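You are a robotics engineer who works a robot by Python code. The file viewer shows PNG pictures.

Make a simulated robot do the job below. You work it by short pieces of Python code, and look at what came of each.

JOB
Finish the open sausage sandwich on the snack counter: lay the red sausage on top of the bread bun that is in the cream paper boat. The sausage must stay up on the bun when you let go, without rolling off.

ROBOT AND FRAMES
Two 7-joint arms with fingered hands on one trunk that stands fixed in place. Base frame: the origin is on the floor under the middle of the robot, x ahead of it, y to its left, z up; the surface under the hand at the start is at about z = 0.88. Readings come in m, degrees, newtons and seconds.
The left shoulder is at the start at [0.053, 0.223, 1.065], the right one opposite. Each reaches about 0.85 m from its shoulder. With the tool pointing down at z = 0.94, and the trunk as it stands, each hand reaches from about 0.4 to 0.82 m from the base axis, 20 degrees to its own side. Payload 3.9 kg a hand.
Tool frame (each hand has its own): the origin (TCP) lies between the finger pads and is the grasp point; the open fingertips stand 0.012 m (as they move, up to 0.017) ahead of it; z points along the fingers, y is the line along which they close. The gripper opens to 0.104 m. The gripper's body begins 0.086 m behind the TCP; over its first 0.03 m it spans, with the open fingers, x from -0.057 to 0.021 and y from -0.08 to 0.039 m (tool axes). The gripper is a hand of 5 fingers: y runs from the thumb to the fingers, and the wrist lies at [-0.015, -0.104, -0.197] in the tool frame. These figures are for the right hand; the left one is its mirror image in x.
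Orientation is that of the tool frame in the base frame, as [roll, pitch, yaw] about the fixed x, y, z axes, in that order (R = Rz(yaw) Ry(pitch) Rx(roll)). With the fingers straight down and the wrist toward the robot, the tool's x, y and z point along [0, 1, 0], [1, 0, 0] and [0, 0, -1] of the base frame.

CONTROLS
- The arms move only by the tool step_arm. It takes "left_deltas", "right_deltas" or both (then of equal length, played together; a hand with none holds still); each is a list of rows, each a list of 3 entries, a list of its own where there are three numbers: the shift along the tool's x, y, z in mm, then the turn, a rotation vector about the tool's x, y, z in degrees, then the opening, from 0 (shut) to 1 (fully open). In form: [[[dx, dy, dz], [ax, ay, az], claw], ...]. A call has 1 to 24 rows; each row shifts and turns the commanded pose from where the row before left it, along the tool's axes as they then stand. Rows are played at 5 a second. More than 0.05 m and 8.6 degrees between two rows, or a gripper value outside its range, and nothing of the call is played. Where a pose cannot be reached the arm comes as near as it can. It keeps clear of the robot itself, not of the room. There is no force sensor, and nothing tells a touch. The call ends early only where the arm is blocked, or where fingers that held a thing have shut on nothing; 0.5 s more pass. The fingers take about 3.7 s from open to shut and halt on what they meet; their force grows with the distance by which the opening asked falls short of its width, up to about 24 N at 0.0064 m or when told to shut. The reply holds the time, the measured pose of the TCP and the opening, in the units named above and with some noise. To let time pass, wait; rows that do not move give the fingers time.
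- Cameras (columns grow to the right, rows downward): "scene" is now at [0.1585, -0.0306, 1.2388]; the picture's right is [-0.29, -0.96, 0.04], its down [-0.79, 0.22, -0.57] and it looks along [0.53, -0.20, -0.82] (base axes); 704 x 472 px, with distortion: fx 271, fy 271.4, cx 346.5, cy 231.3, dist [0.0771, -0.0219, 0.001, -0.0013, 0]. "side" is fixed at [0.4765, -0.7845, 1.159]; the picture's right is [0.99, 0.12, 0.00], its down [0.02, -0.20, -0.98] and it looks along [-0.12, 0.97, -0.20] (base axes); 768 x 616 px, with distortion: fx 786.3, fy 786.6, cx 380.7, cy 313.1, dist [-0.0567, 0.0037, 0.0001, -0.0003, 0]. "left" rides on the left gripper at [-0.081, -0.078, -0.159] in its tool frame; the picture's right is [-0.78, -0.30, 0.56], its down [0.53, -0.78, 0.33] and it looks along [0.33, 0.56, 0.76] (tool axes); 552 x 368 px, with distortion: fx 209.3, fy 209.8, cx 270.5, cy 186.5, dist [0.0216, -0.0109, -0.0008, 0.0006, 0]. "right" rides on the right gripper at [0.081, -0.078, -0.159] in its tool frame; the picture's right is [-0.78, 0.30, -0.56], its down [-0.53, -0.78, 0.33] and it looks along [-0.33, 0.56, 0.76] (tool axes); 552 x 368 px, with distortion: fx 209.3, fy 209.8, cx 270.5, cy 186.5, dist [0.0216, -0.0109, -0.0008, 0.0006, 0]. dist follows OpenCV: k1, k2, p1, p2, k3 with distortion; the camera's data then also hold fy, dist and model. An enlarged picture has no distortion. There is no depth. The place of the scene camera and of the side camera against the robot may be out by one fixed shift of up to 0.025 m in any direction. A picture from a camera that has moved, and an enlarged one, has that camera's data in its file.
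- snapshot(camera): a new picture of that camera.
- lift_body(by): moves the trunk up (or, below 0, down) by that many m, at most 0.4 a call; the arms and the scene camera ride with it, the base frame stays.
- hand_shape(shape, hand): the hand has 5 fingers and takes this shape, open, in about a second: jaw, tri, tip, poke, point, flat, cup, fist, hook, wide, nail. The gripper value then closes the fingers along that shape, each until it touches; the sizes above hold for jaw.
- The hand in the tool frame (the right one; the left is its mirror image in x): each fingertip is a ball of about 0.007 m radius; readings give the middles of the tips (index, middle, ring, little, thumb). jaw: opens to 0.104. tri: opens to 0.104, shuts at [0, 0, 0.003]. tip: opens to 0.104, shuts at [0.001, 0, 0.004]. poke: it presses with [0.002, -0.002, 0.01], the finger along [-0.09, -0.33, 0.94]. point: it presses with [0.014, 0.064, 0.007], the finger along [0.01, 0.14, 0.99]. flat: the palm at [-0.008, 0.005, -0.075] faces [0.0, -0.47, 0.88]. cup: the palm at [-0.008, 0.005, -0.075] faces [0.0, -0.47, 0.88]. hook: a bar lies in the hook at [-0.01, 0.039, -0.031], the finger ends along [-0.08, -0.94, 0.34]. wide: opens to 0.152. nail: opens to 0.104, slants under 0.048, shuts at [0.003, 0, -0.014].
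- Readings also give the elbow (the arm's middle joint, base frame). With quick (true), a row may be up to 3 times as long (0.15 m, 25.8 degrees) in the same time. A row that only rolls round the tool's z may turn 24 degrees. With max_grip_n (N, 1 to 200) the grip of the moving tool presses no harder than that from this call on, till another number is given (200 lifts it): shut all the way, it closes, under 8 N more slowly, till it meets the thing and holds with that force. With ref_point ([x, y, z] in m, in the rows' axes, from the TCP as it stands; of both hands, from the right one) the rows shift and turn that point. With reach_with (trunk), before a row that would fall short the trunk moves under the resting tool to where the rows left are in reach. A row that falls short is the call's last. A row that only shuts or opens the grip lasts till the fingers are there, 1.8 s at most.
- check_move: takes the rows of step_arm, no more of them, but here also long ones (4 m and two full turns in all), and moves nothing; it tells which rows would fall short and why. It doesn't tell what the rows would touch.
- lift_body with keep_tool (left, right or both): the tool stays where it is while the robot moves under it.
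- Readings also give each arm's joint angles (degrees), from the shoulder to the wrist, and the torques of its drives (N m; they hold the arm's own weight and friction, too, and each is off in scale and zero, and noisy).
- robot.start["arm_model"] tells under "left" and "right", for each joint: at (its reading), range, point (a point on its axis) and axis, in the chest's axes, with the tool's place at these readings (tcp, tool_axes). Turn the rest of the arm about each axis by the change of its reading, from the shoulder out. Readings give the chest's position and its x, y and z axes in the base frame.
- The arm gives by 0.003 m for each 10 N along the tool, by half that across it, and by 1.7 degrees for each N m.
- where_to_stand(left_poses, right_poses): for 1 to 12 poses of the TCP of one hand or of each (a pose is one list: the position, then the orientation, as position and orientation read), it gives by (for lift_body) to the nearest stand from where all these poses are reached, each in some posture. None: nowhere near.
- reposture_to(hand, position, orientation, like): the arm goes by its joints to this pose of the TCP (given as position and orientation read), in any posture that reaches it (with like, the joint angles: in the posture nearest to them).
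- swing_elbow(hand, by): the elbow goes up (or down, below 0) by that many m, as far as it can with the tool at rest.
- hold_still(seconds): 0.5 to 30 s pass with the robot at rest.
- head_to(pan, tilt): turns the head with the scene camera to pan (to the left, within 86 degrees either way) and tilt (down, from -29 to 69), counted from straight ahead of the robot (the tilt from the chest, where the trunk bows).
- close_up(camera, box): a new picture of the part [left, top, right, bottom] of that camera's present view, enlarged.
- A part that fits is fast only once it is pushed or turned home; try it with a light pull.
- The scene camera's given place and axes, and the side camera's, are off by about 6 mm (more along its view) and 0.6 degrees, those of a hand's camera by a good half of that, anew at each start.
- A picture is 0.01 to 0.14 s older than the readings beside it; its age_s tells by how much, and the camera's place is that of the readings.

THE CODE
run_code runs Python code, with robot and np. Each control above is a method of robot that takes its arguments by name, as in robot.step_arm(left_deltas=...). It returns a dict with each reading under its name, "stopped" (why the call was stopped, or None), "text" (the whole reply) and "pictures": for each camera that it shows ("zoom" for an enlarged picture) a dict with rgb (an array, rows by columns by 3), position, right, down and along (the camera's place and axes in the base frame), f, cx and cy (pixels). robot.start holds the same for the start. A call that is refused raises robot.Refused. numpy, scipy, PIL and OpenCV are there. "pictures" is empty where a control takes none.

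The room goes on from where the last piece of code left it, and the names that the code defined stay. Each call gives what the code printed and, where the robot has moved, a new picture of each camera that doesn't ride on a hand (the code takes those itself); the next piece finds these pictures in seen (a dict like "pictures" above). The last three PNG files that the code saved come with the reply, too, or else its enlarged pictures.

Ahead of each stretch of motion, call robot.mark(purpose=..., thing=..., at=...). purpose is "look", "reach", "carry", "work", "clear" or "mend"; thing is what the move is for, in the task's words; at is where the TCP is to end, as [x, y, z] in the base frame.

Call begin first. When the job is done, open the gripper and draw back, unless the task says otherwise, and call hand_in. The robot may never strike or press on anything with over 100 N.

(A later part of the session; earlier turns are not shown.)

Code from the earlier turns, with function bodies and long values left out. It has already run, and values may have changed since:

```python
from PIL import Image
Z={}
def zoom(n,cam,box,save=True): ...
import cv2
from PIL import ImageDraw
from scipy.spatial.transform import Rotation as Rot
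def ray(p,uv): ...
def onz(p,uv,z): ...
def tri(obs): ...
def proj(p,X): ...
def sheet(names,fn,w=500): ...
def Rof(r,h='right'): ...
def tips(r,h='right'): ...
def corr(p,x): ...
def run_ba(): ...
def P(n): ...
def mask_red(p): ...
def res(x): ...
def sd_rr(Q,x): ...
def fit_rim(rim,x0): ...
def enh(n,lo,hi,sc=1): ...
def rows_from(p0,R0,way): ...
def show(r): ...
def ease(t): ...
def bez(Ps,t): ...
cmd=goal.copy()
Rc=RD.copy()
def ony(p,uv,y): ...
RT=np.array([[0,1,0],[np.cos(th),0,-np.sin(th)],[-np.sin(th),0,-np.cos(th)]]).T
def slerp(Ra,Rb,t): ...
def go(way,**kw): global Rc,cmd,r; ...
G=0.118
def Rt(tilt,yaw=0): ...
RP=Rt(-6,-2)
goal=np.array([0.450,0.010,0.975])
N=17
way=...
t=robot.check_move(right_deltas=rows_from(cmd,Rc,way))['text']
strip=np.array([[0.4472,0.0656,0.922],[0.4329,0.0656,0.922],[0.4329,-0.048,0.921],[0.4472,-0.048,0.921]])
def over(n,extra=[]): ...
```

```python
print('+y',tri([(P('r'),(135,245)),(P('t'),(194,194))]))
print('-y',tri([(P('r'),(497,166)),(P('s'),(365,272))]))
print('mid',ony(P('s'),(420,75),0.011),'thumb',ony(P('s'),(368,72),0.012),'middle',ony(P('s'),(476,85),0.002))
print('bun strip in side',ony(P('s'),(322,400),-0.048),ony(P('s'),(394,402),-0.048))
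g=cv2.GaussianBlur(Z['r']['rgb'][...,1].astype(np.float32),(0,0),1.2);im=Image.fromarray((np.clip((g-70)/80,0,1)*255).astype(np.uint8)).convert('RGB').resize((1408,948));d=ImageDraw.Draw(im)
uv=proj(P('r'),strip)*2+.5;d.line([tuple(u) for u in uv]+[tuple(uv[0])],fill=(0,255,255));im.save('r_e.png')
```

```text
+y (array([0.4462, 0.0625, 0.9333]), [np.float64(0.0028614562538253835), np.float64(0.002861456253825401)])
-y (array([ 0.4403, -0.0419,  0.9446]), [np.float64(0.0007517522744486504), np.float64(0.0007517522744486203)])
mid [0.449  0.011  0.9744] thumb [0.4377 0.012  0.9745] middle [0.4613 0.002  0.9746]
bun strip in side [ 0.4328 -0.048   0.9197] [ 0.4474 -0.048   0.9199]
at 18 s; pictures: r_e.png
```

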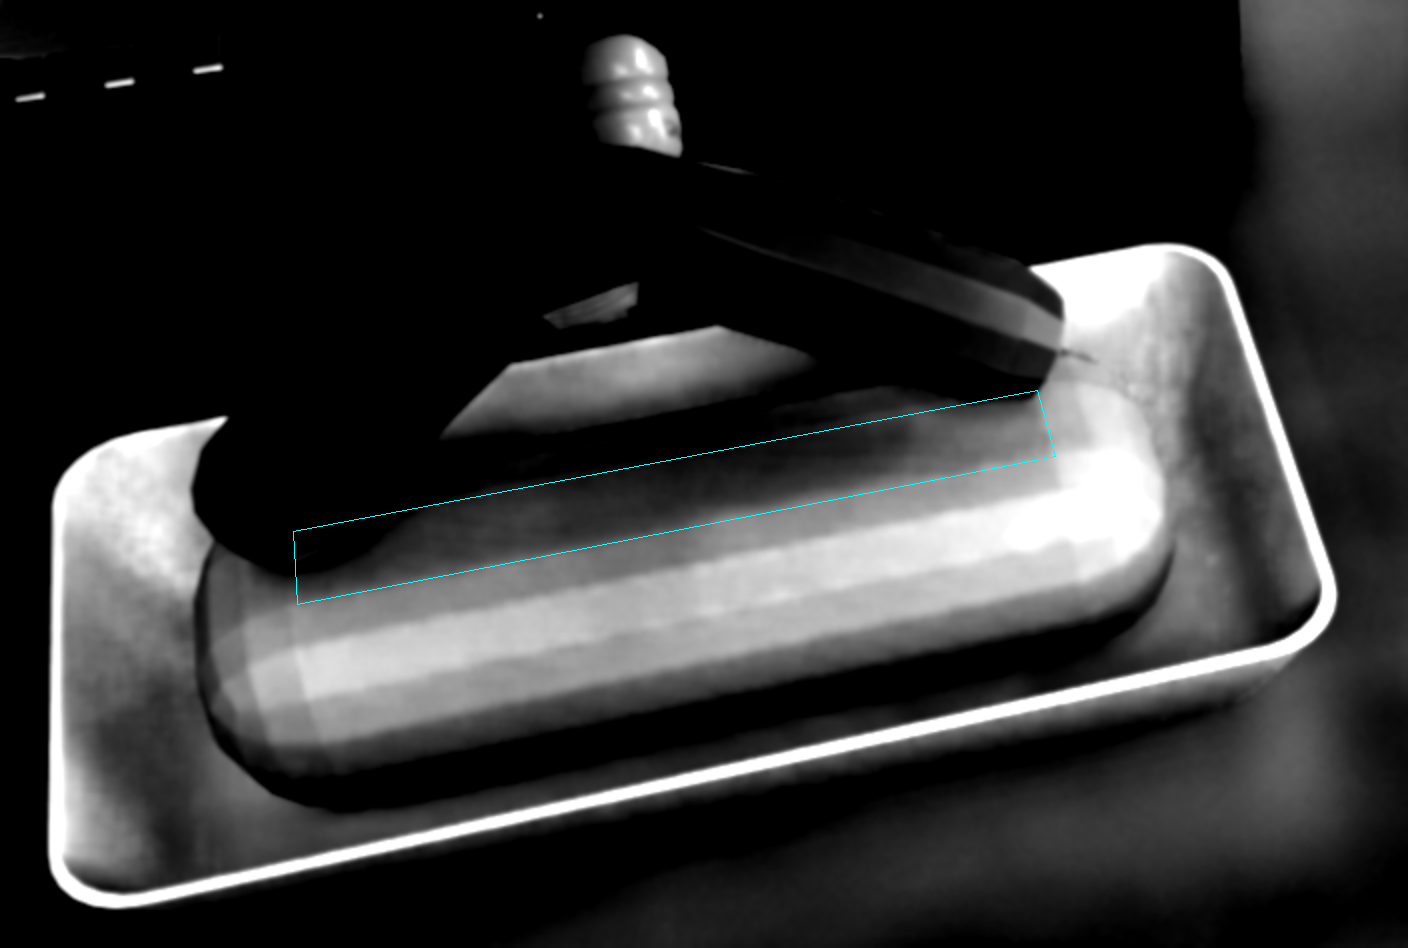

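```python
RP2=Rt(-6,-0.7)
go([([0.4475,0.010,0.9745],Rt(-6,-1.3),G),([0.4455,0.010,0.973],RP2,G),([0.4448,0.010,0.969],RP2,G),([0.4444,0.010,0.964],RP2,G),([0.4438,0.010,0.958],RP2,G),([0.443,0.010,0.952],RP2,G),([0.4424,0.010,0.948],RP2,G)])
zoom('s','side',[355,330,495,442]);zoom('r','scene',[190,160,340,261]);zoom('t','left',[342,228,552,368])
```

```text
stopped None t 20.1
right_position [0.4417, 0.0104, 0.9506]
right_orientation [174.1, 0.3, 89.0]
right_width 0.0136
right_fingertips [[0.0088, 0.011, 0.0028], [-0.0091, 0.0122, 0.0025], [-0.0248, -0.0046, -0.0642], [-0.0353, -0.0055, -0.0683], [0.0005, -0.0116, 0.0025]]
right_joint angles [112.3, 17.3, -88.8, 119.8, -117.9, 97.8, -78.8]
right_joint torques [12.14, -0.68, 5.89, -1.15, -0.93, 0.26, 0.08]
right_elbow [0.3631, -0.3039, 1.1417]
chest position [0.0152, 0.0009, 1.0718]
left_position [0.5414, 0.1238, 1.067]
[[ 0.4531  0.019   0.9489]
 [ 0.4539  0.0011  0.9494]
 [ 0.4301 -0.0139  1.0141]
 [ 0.4286 -0.0243  1.0182]
 [ 0.4304  0.0111  0.9469]]
cmd [0.4424 0.01   0.948 ] err [-0.0007  0.0004  0.0026]
s 4301.4 140.9 -92.6 (614, 768, 3)
r 1277.4 727.1 333.8 (474, 704, 3)
t 534.9 -180.9 -103.0 (372, 552, 3)
at 20 s; pictures: scene, side, s.png, r.png, t.png
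```

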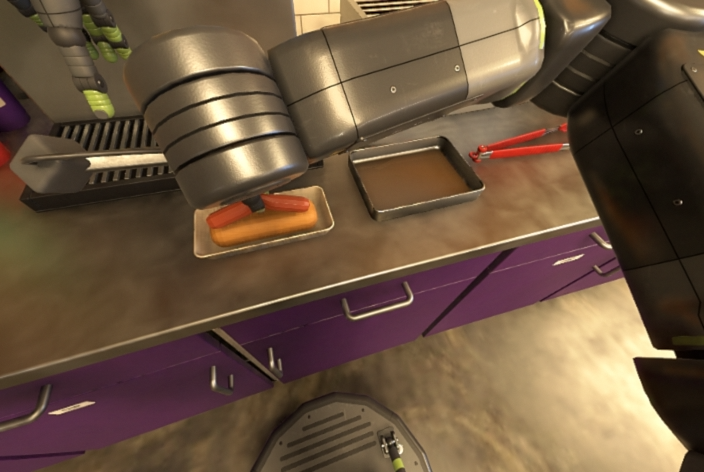

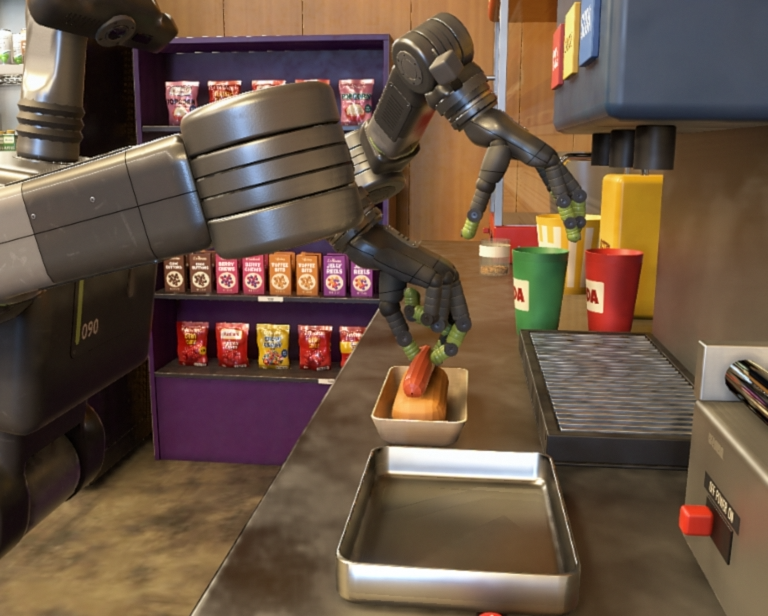

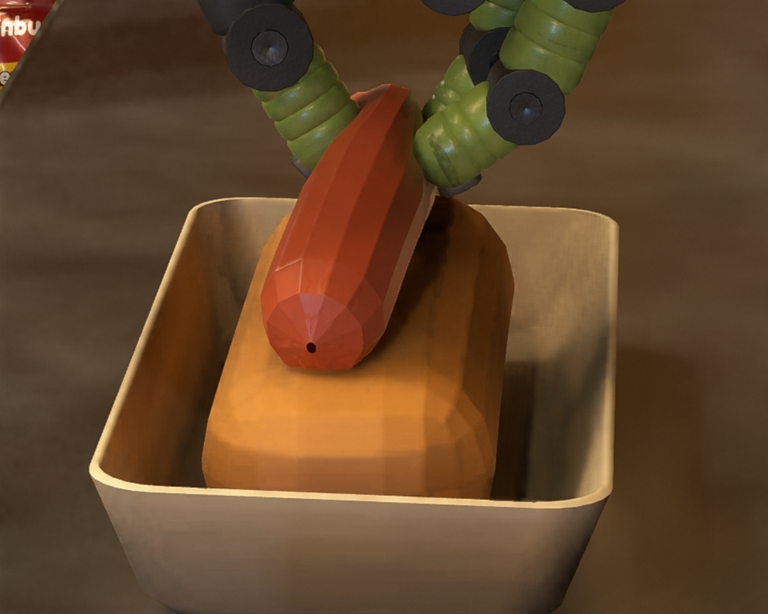

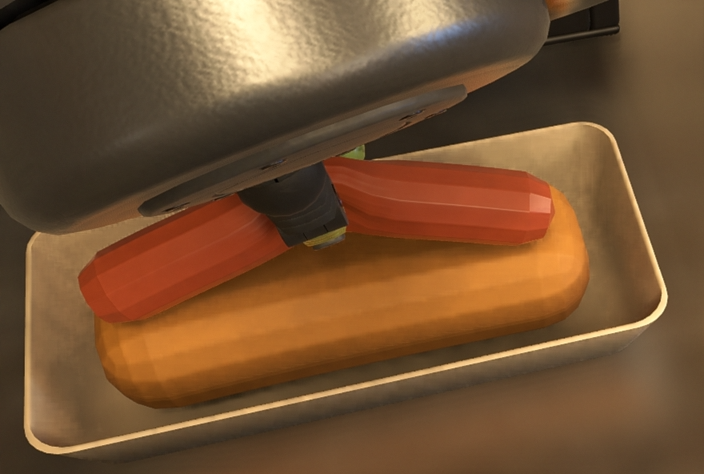

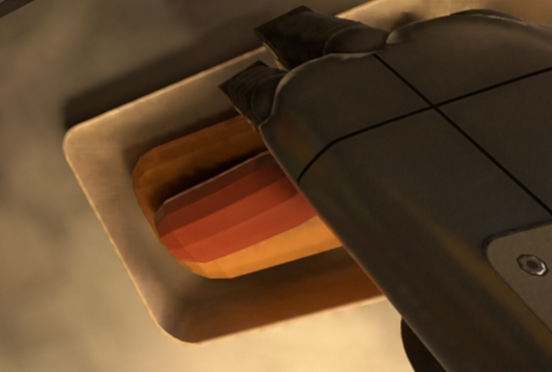

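```python
print('-y',ony(P('s'),(311,348),-0.058),ony(P('s'),(323,310),-0.046),onz(P('r'),(518,207),0.934))
print('+y',onz(P('t'),(197,224),0.934),onz(P('r'),(118,285),0.934))
def enh2(n,lo,hi):
    g=cv2.GaussianBlur(Z[n]['rgb'][...,1].astype(np.float32),(0,0),1.0);im=Image.fromarray((np.clip((g-lo)/(hi-lo),0,1)*255).astype(np.uint8)).convert('RGB');im=im.resize((im.width*2,im.height*2));d=ImageDraw.Draw(im)
    uv=proj(P(n),strip)*2+.5;d.line([tuple(u) for u in uv]+[tuple(uv[0])],fill=(0,255,255));im.save(n+'_e.png')
enh2('s',50,135);enh2('t',30,140);zoom('q','right',[150,160,350,293])
```

```text
-y [ 0.4331 -0.058   0.9279] [ 0.4343 -0.046   0.9312] [ 0.431  -0.0456  0.934 ]
+y [0.4376 0.0649 0.934 ] [0.4314 0.0704 0.934 ]
q 580.2 332.4 75.9 (372, 552, 3)
at 20 s; pictures: s_e.png, t_e.png, q.png
```

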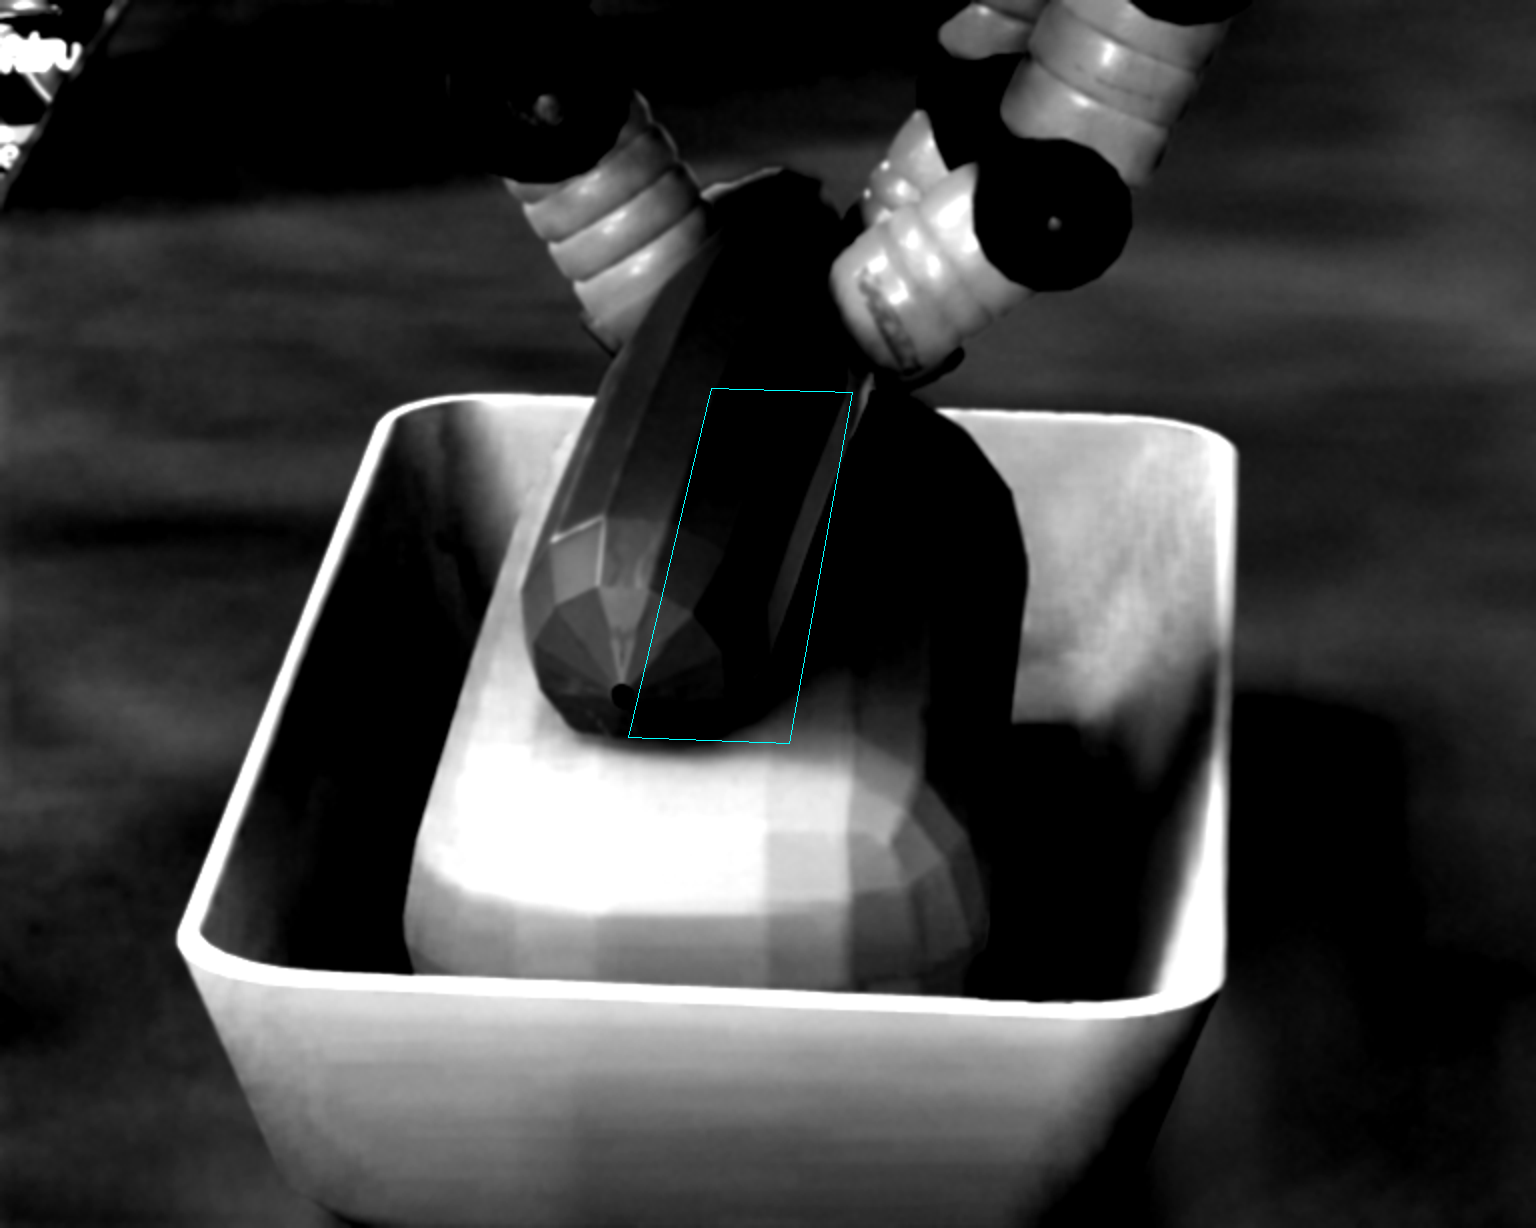

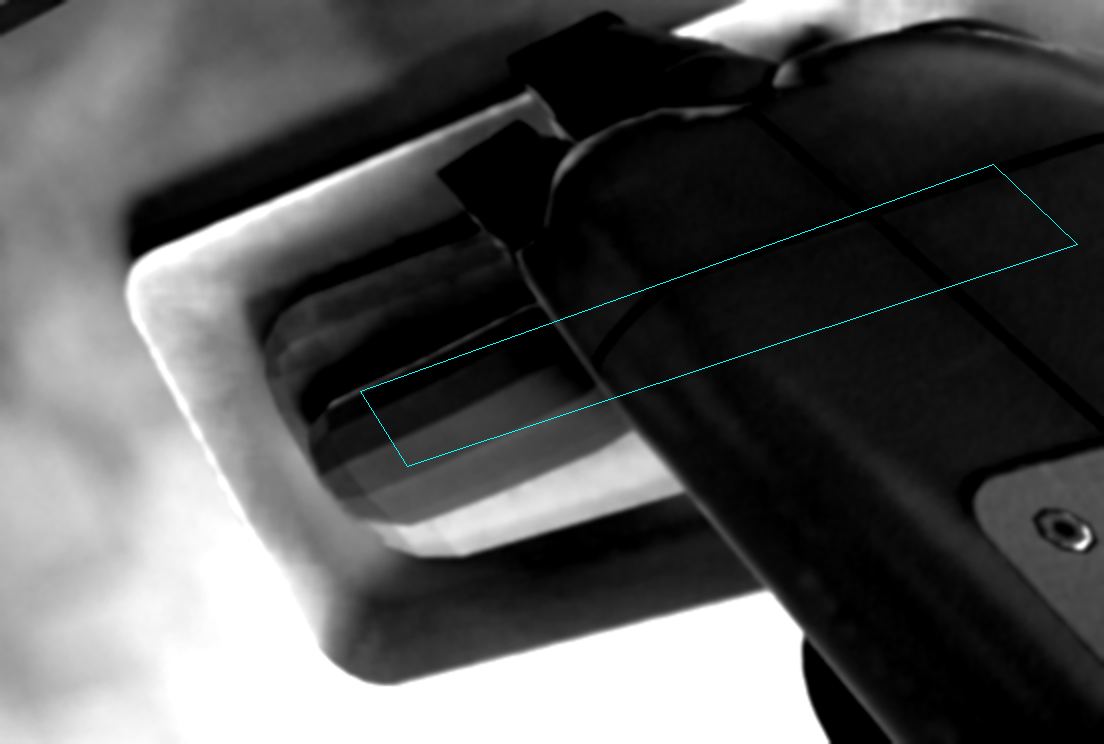

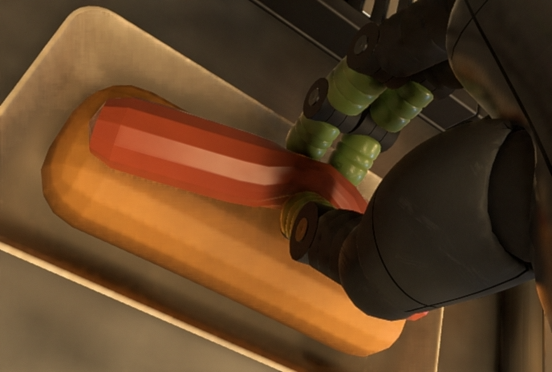

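```python
RP3=Rt(-6,0)
go([([0.4432,0.010,0.946],RP3,G),([0.4438,0.010,0.943],RP3,0.155),([0.444,0.010,0.940],RP3,0.155),([0.4438,0.010,0.937],RP3,0.155),([0.4434,0.010,0.935],RP3,0.155),([0.4432,0.010,0.934],RP3,0.155)])
zoom('s','side',[355,330,495,442]);zoom('q','right',[150,160,350,293]);zoom('t','left',[342,228,552,368])
```

```text
stopped None t 21.6
right_position [0.4435, 0.0111, 0.9359]
right_orientation [174.2, 0.1, 89.9]
right_width 0.0175
right_fingertips [[0.0086, 0.0148, 0.0044], [-0.0091, 0.0156, 0.0039], [-0.0249, -0.007, -0.0563], [-0.0355, -0.0085, -0.062], [-0.0002, -0.0166, 0.0032]]
right_joint angles [110.9, 17.5, -90.2, 120.5, -119.9, 96.6, -78.8]
right_joint torques [11.82, -0.82, 5.87, -0.77, -0.94, 0.14, -0.02]
right_elbow [0.3669, -0.3045, 1.1358]
chest position [0.0152, 0.0009, 1.0719]
left_position [0.5413, 0.1238, 1.067]
[[ 0.4587  0.0197  0.933 ]
 [ 0.4594  0.002   0.9336]
 [ 0.4308 -0.0137  0.9912]
 [ 0.4287 -0.0243  0.9968]
 [ 0.4273  0.0109  0.931 ]]
cmd [0.4432 0.01   0.934 ] err [0.0003 0.0011 0.0019]
s 4301.4 140.9 -92.6 (614, 768, 3)
q 580.2 332.4 75.9 (372, 552, 3)
t 534.9 -180.9 -103.0 (372, 552, 3)
at 22 s; pictures: scene, side, s.png, q.png, t.png
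```

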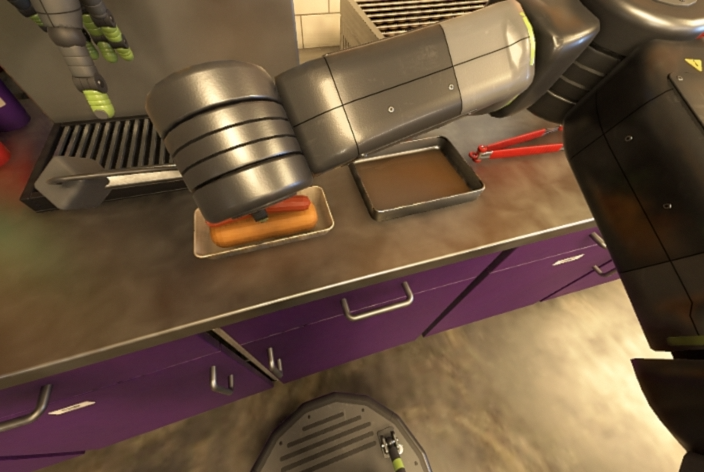

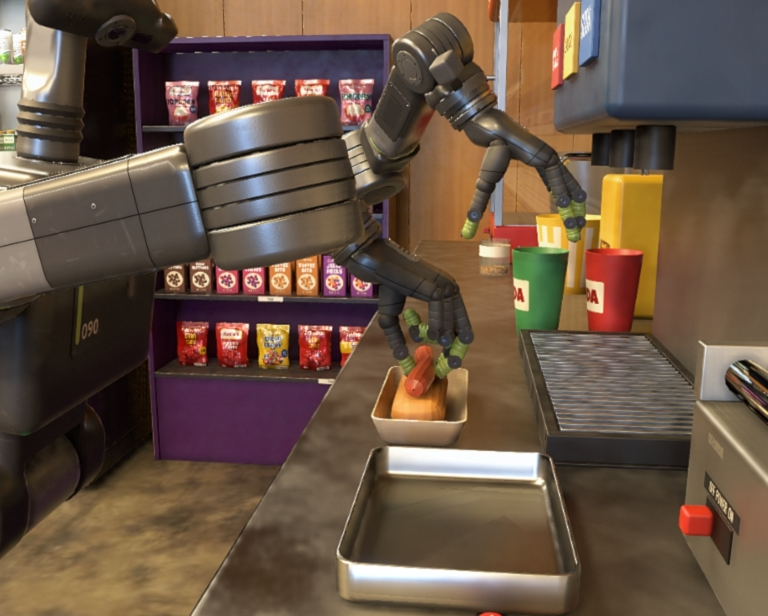

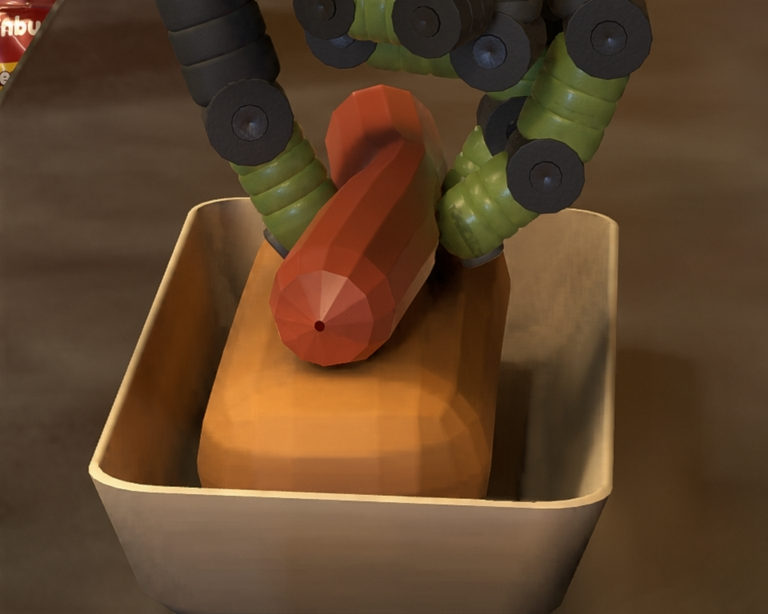

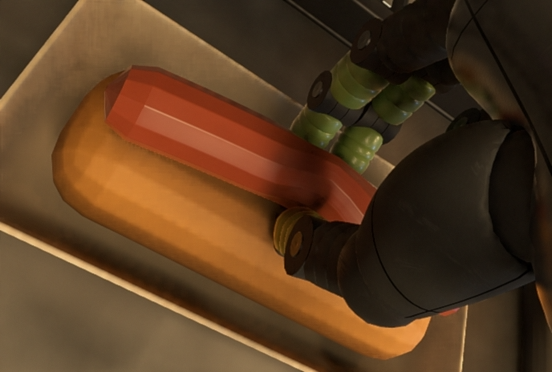

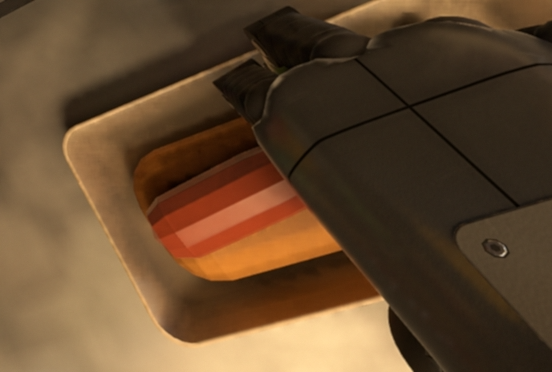

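```python
print('-y',ony(P('s'),(320,326),-0.061),ony(P('s'),(332,303),-0.05))
print('+y',ony(P('s'),(381,138),0.071),onz(P('t'),(190,224),0.933))
print('mid far edge',ony(P('s'),(443,205),0.011))
print('bun sides',ony(P('s'),(199,440),-0.048),ony(P('s'),(492,440),-0.048),ony(P('s'),(510,285),0.066))
print('bun sides at start',ony(P('d'),(225,360),-0.048),ony(P('d'),(541,360),-0.048),ony(P('d'),(559,185),0.066))
enh2('s',70,150)
```

```text
-y [ 0.4348 -0.061   0.9329] [ 0.4361 -0.05    0.9338]
+y [0.4376 0.071  0.9324] [0.4381 0.0673 0.933 ]
mid far edge [0.4529 0.011  0.9354]
bun sides [ 0.4125 -0.048   0.9069] [ 0.4646 -0.048   0.909 ] [0.4645 0.066  0.9038]
bun sides at start [ 0.4143 -0.048   0.9063] [ 0.4665 -0.048   0.9084] [0.4663 0.066  0.9047]
at 22 s; pictures: s_e.png
```

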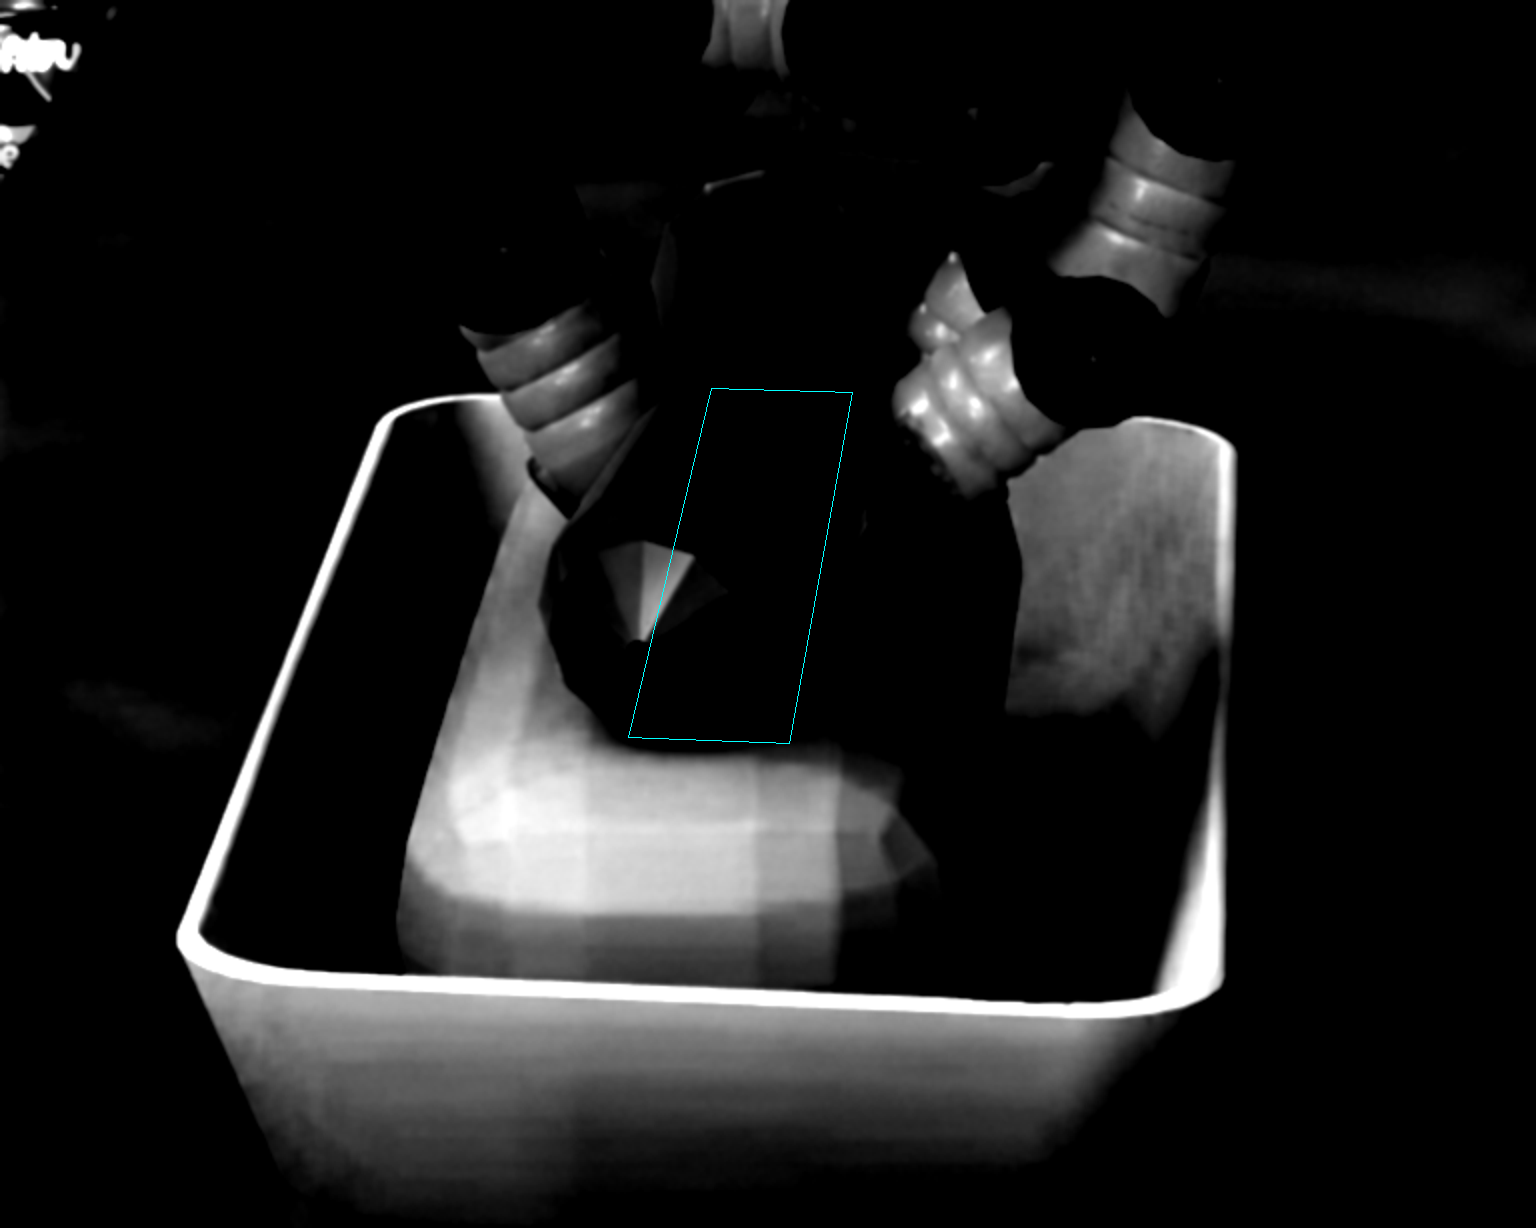

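```python
robot.mark(purpose='clear',thing='red sausage',at=[0.441,0.010,0.935])
gs=[0.187,0.187,0.219,0.219,0.251,0.251,0.283,0.315,0.347,0.38]
go([([0.4432-0.0025*min(1,(i+1)/8),0.010,0.934+0.001*max(0,(i-5)/4)],RP3,g) for i,g in enumerate(gs)])
zoom('s','side',[355,330,495,442]);zoom('q','right',[150,160,350,293]);zoom('t','left',[342,228,552,368])
```

```text
stopped None t 24.3
right_position [0.4396, 0.0118, 0.9364]
right_orientation [174.2, 0.1, 89.9]
right_width 0.039
right_fingertips [[0.0081, 0.027, 0.0035], [-0.0075, 0.0274, 0.0043], [-0.0249, -0.007, -0.0563], [-0.0355, -0.0085, -0.062], [-0.0009, -0.0275, 0.003]]
right_joint angles [111.0, 17.4, -90.1, 120.8, -119.7, 96.8, -78.5]
right_joint torques [12.04, -0.06, 5.81, -0.76, -0.97, 0.42, 0.04]
right_elbow [0.3621, -0.3048, 1.136]
chest position [0.0152, 0.0009, 1.0719]
left_position [0.5413, 0.1238, 1.0671]
[[ 0.4668  0.0199  0.9356]
 [ 0.4673  0.0042  0.9349]
 [ 0.4269 -0.013   0.9917]
 [ 0.4248 -0.0236  0.9973]
 [ 0.4125  0.0109  0.9306]]
cmd [0.4407 0.01   0.935 ] err [-0.0011  0.0018  0.0014]
s 4301.4 140.9 -92.6 (614, 768, 3)
q 580.2 332.4 75.9 (372, 552, 3)
t 534.9 -180.9 -103.0 (372, 552, 3)
at 24 s; pictures: scene, side, s.png, q.png, t.png
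```

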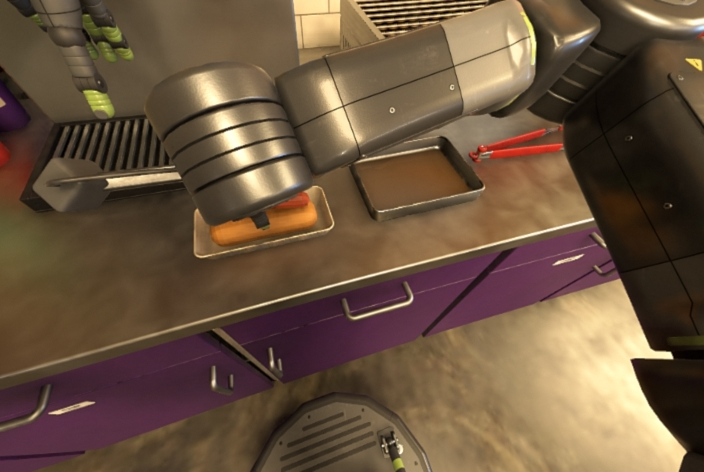

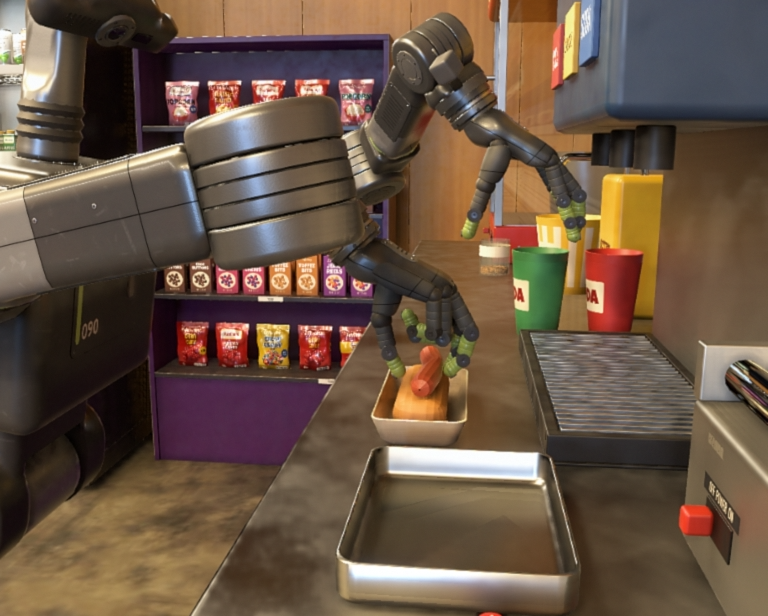

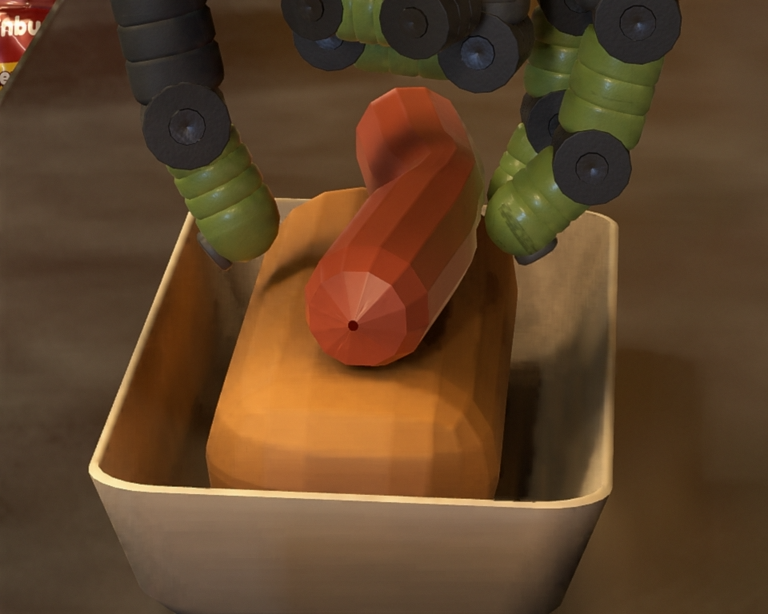

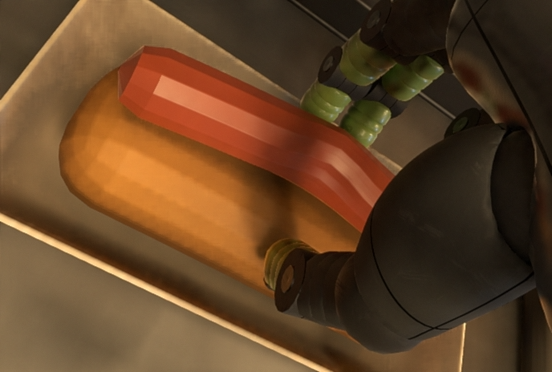

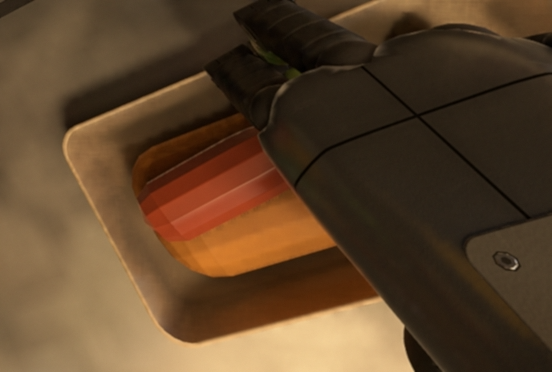

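```python
print('-y',ony(P('s'),(353,326),-0.061),ony(P('s'),(366,303),-0.05))
print('+y',ony(P('s'),(411,138),0.071),onz(P('t'),(178,205),0.933))
print('mid far edge',ony(P('s'),(483,195),0.011),'near edge',ony(P('s'),(370,195),0.015))
print('bun sides',ony(P('s'),(207,445),-0.048),ony(P('s'),(502,440),-0.048),ony(P('s'),(517,285),0.066),'strip',ony(P('s'),(309,415),-0.056),ony(P('s'),(392,415),-0.056))
Z['s_prev']=Z['s'];Z['q_prev']=Z['q']
zoom('s2','side',[392,335,480,405]);zoom('q2','right',[225,175,315,235]);zoom('r','scene',[200,180,330,267])
```

```text
-y [ 0.4406 -0.061   0.9331] [ 0.4421 -0.05    0.934 ]
+y [0.4437 0.071  0.9326] [0.4451 0.0673 0.933 ]
mid far edge [0.4604 0.011  0.9376] near edge [0.4388 0.015  0.9358]
bun sides [ 0.414 -0.048  0.906] [ 0.4664 -0.048   0.909 ] [0.4659 0.066  0.9038] strip [ 0.4327 -0.056   0.915 ] [ 0.4473 -0.056   0.9155]
s2 6848.6 -98.4 -189.1 (614, 768, 3)
q2 1285.2 279.3 72.8 (372, 552, 3)
r 1481.6 788.7 279.2 (474, 704, 3)
at 24 s; pictures: s2.png, q2.png, r.png
```

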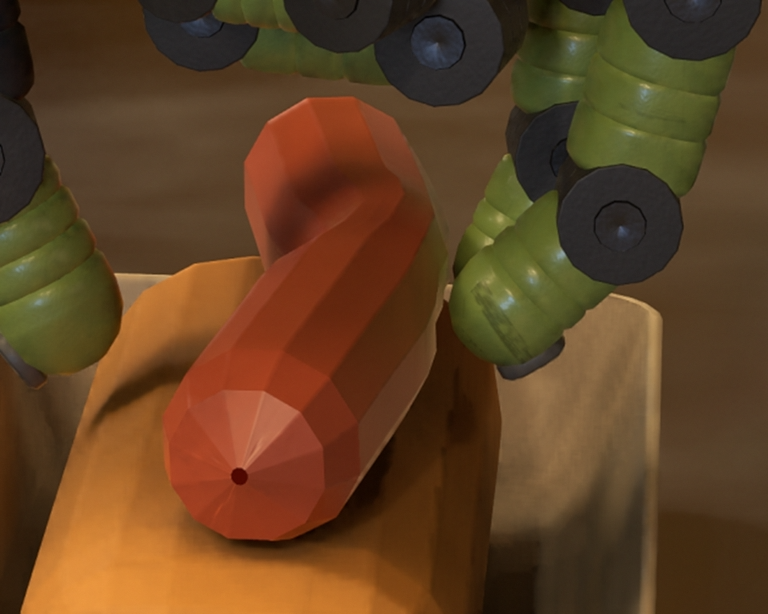

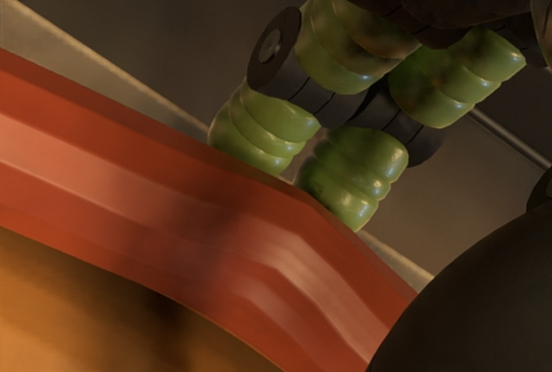

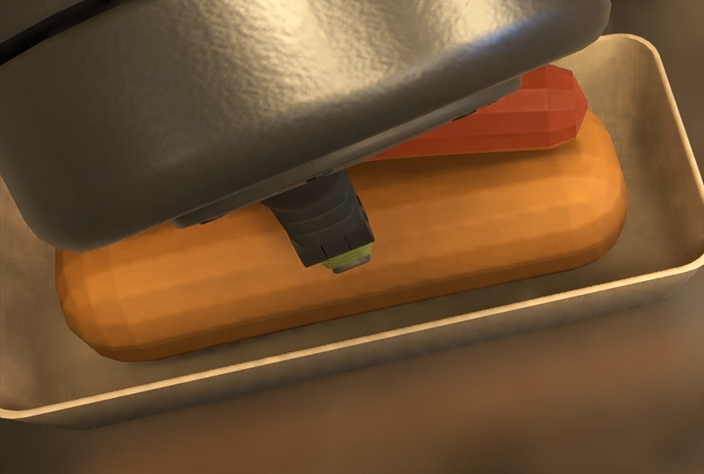

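```python
b=cmd.copy();robot.mark(purpose='mend',thing='red sausage',at=(b+[-0.0045,0,0.0055]).tolist())
gs=[0.38,0.38,0.347,0.347,0.347,0.315,0.315,0.315]
go([(b+np.array([-0.0045,0,0.0055])*(i+1)/8,RP3,g) for i,g in enumerate(gs)])
Z['s2_prev']=Z['s2']
zoom('s','side',[355,330,495,442]);zoom('q','right',[150,160,350,293]);zoom('s2','side',[392,335,480,405]);zoom('t','left',[342,228,552,368],False)
```

```text
stopped None t 26.2
right_position [0.4364, 0.0112, 0.9411]
right_orientation [174.2, 0.1, 89.9]
right_width 0.0332
right_fingertips [[0.0085, 0.0239, 0.0044], [-0.009, 0.024, 0.0042], [-0.0249, -0.007, -0.0563], [-0.0379, -0.0083, -0.0609], [-0.0003, -0.0249, 0.0033]]
right_joint angles [111.6, 17.4, -89.5, 121.5, -118.8, 97.6, -78.0]
right_joint torques [12.76, -1.11, 5.48, -0.87, -0.78, 0.44, 0.04]
right_elbow [0.3645, -0.2987, 1.1371]
chest position [0.0152, 0.0008, 1.0719]
left_position [0.5414, 0.1238, 1.067]
[[ 0.4606  0.0197  0.9391]
 [ 0.4607  0.0022  0.9394]
 [ 0.4237 -0.0136  0.9964]
 [ 0.4219 -0.0266  1.0009]
 [ 0.412   0.0109  0.9353]]
cmd [0.4362 0.01   0.9405] err [0.0002 0.0012 0.0006]
s 4301.4 140.9 -92.6 (614, 768, 3)
q 580.2 332.4 75.9 (372, 552, 3)
s2 6848.6 -98.4 -189.1 (614, 768, 3)
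t 534.9 -180.9 -103.0 (372, 552, 3)
at 26 s; pictures: scene, side, s.png, q.png, s2.png
```

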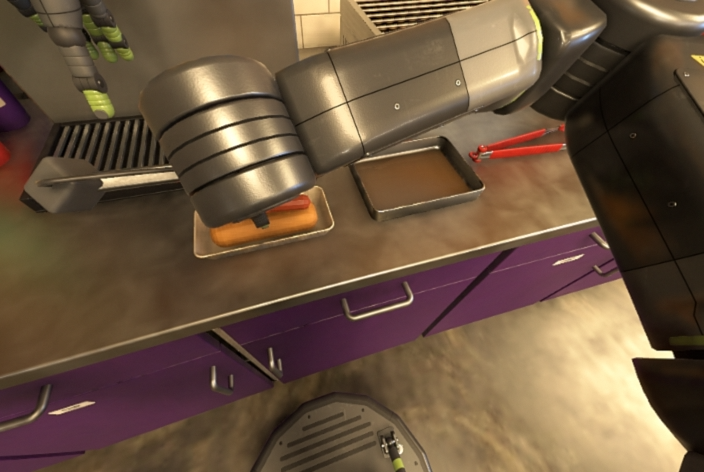

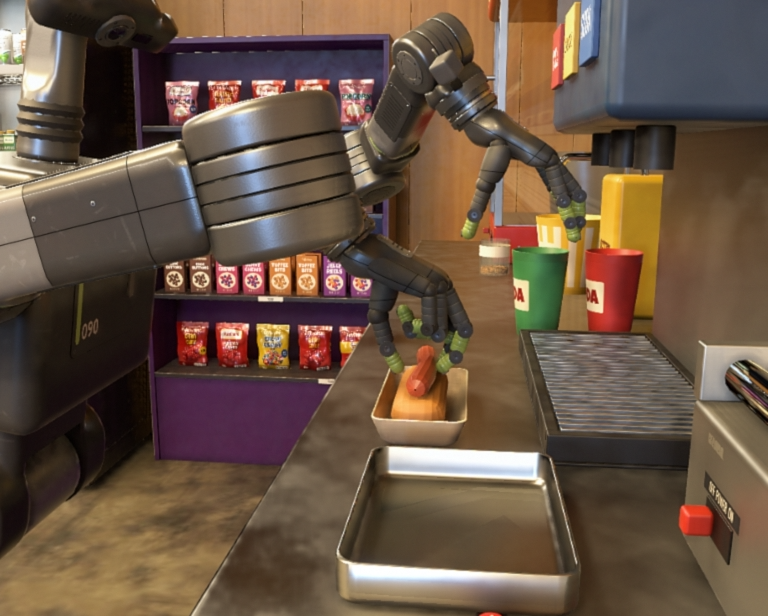

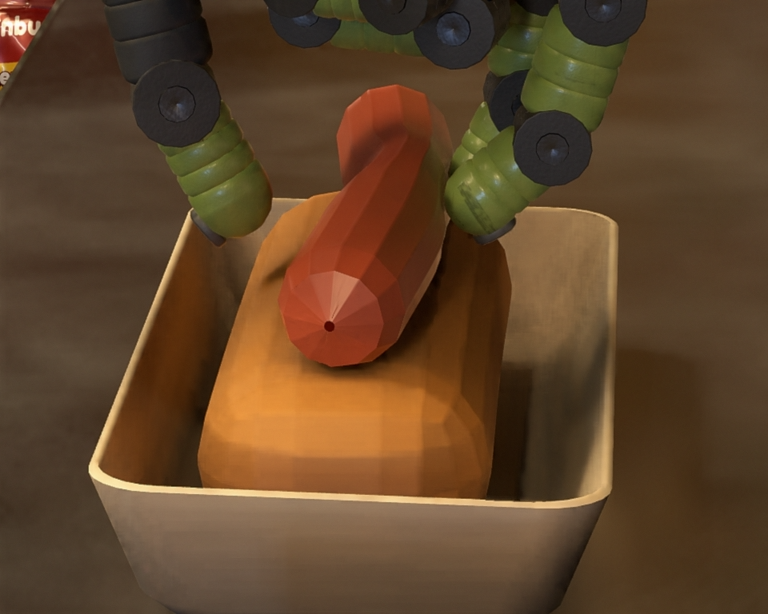

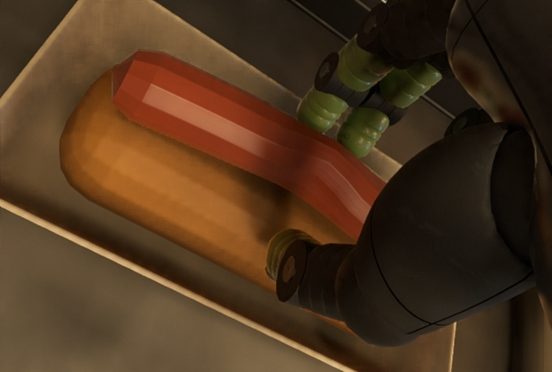

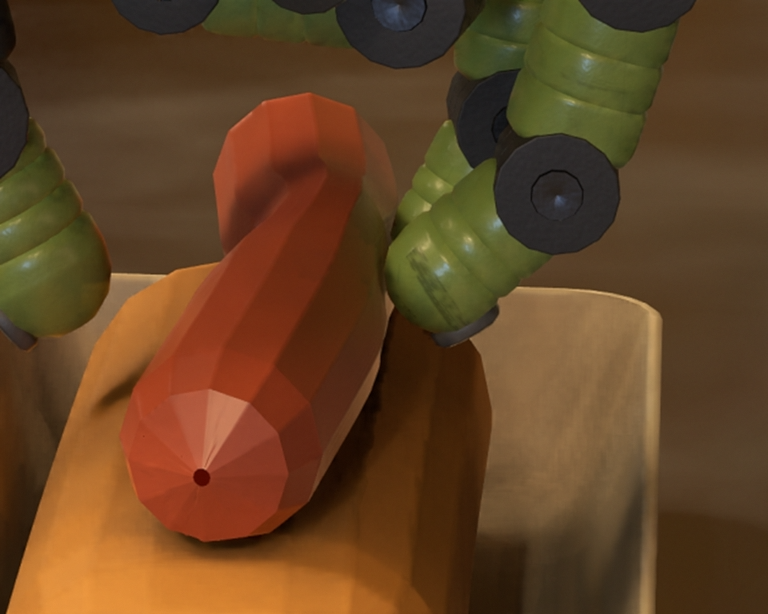

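```python
b=cmd.copy();robot.mark(purpose='clear',thing='red sausage',at=(b+[0.010,0,0]).tolist())
go([(b+np.array([0.010,0,0])*(i+1)/10,RP3,0.315) for i in range(10)])
zoom('s','side',[355,330,495,442]);zoom('q','right',[150,160,350,293]);zoom('s2','side',[392,335,480,405]);zoom('t','left',[342,228,552,368],False)
```

```text
stopped None t 28.5
right_position [0.4457, 0.0112, 0.9422]
right_orientation [174.2, 0.1, 89.9]
right_width 0.0332
right_fingertips [[0.0085, 0.0239, 0.0044], [-0.009, 0.024, 0.0042], [-0.0249, -0.007, -0.0563], [-0.0379, -0.0083, -0.0609], [-0.0003, -0.0249, 0.0033]]
right_joint angles [111.4, 17.7, -89.7, 119.6, -119.2, 96.4, -79.8]
right_joint torques [12.37, -0.53, 5.19, -1.33, -1.03, 0.2, 0.0]
right_elbow [0.3605, -0.3038, 1.1346]
chest position [0.0152, 0.0008, 1.0718]
left_position [0.5414, 0.1238, 1.067]
[[ 0.4699  0.0197  0.9402]
 [ 0.47    0.0022  0.9405]
 [ 0.433  -0.0136  0.9975]
 [ 0.4312 -0.0266  1.002 ]
 [ 0.4213  0.0109  0.9364]]
cmd [0.4462 0.01   0.9405] err [-0.0005  0.0012  0.0017]
s 4301.4 140.9 -92.6 (614, 768, 3)
q 580.2 332.4 75.9 (372, 552, 3)
s2 6848.6 -98.4 -189.1 (614, 768, 3)
t 534.9 -180.9 -103.0 (372, 552, 3)
at 29 s; pictures: scene, side, s.png, q.png, s2.png
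```

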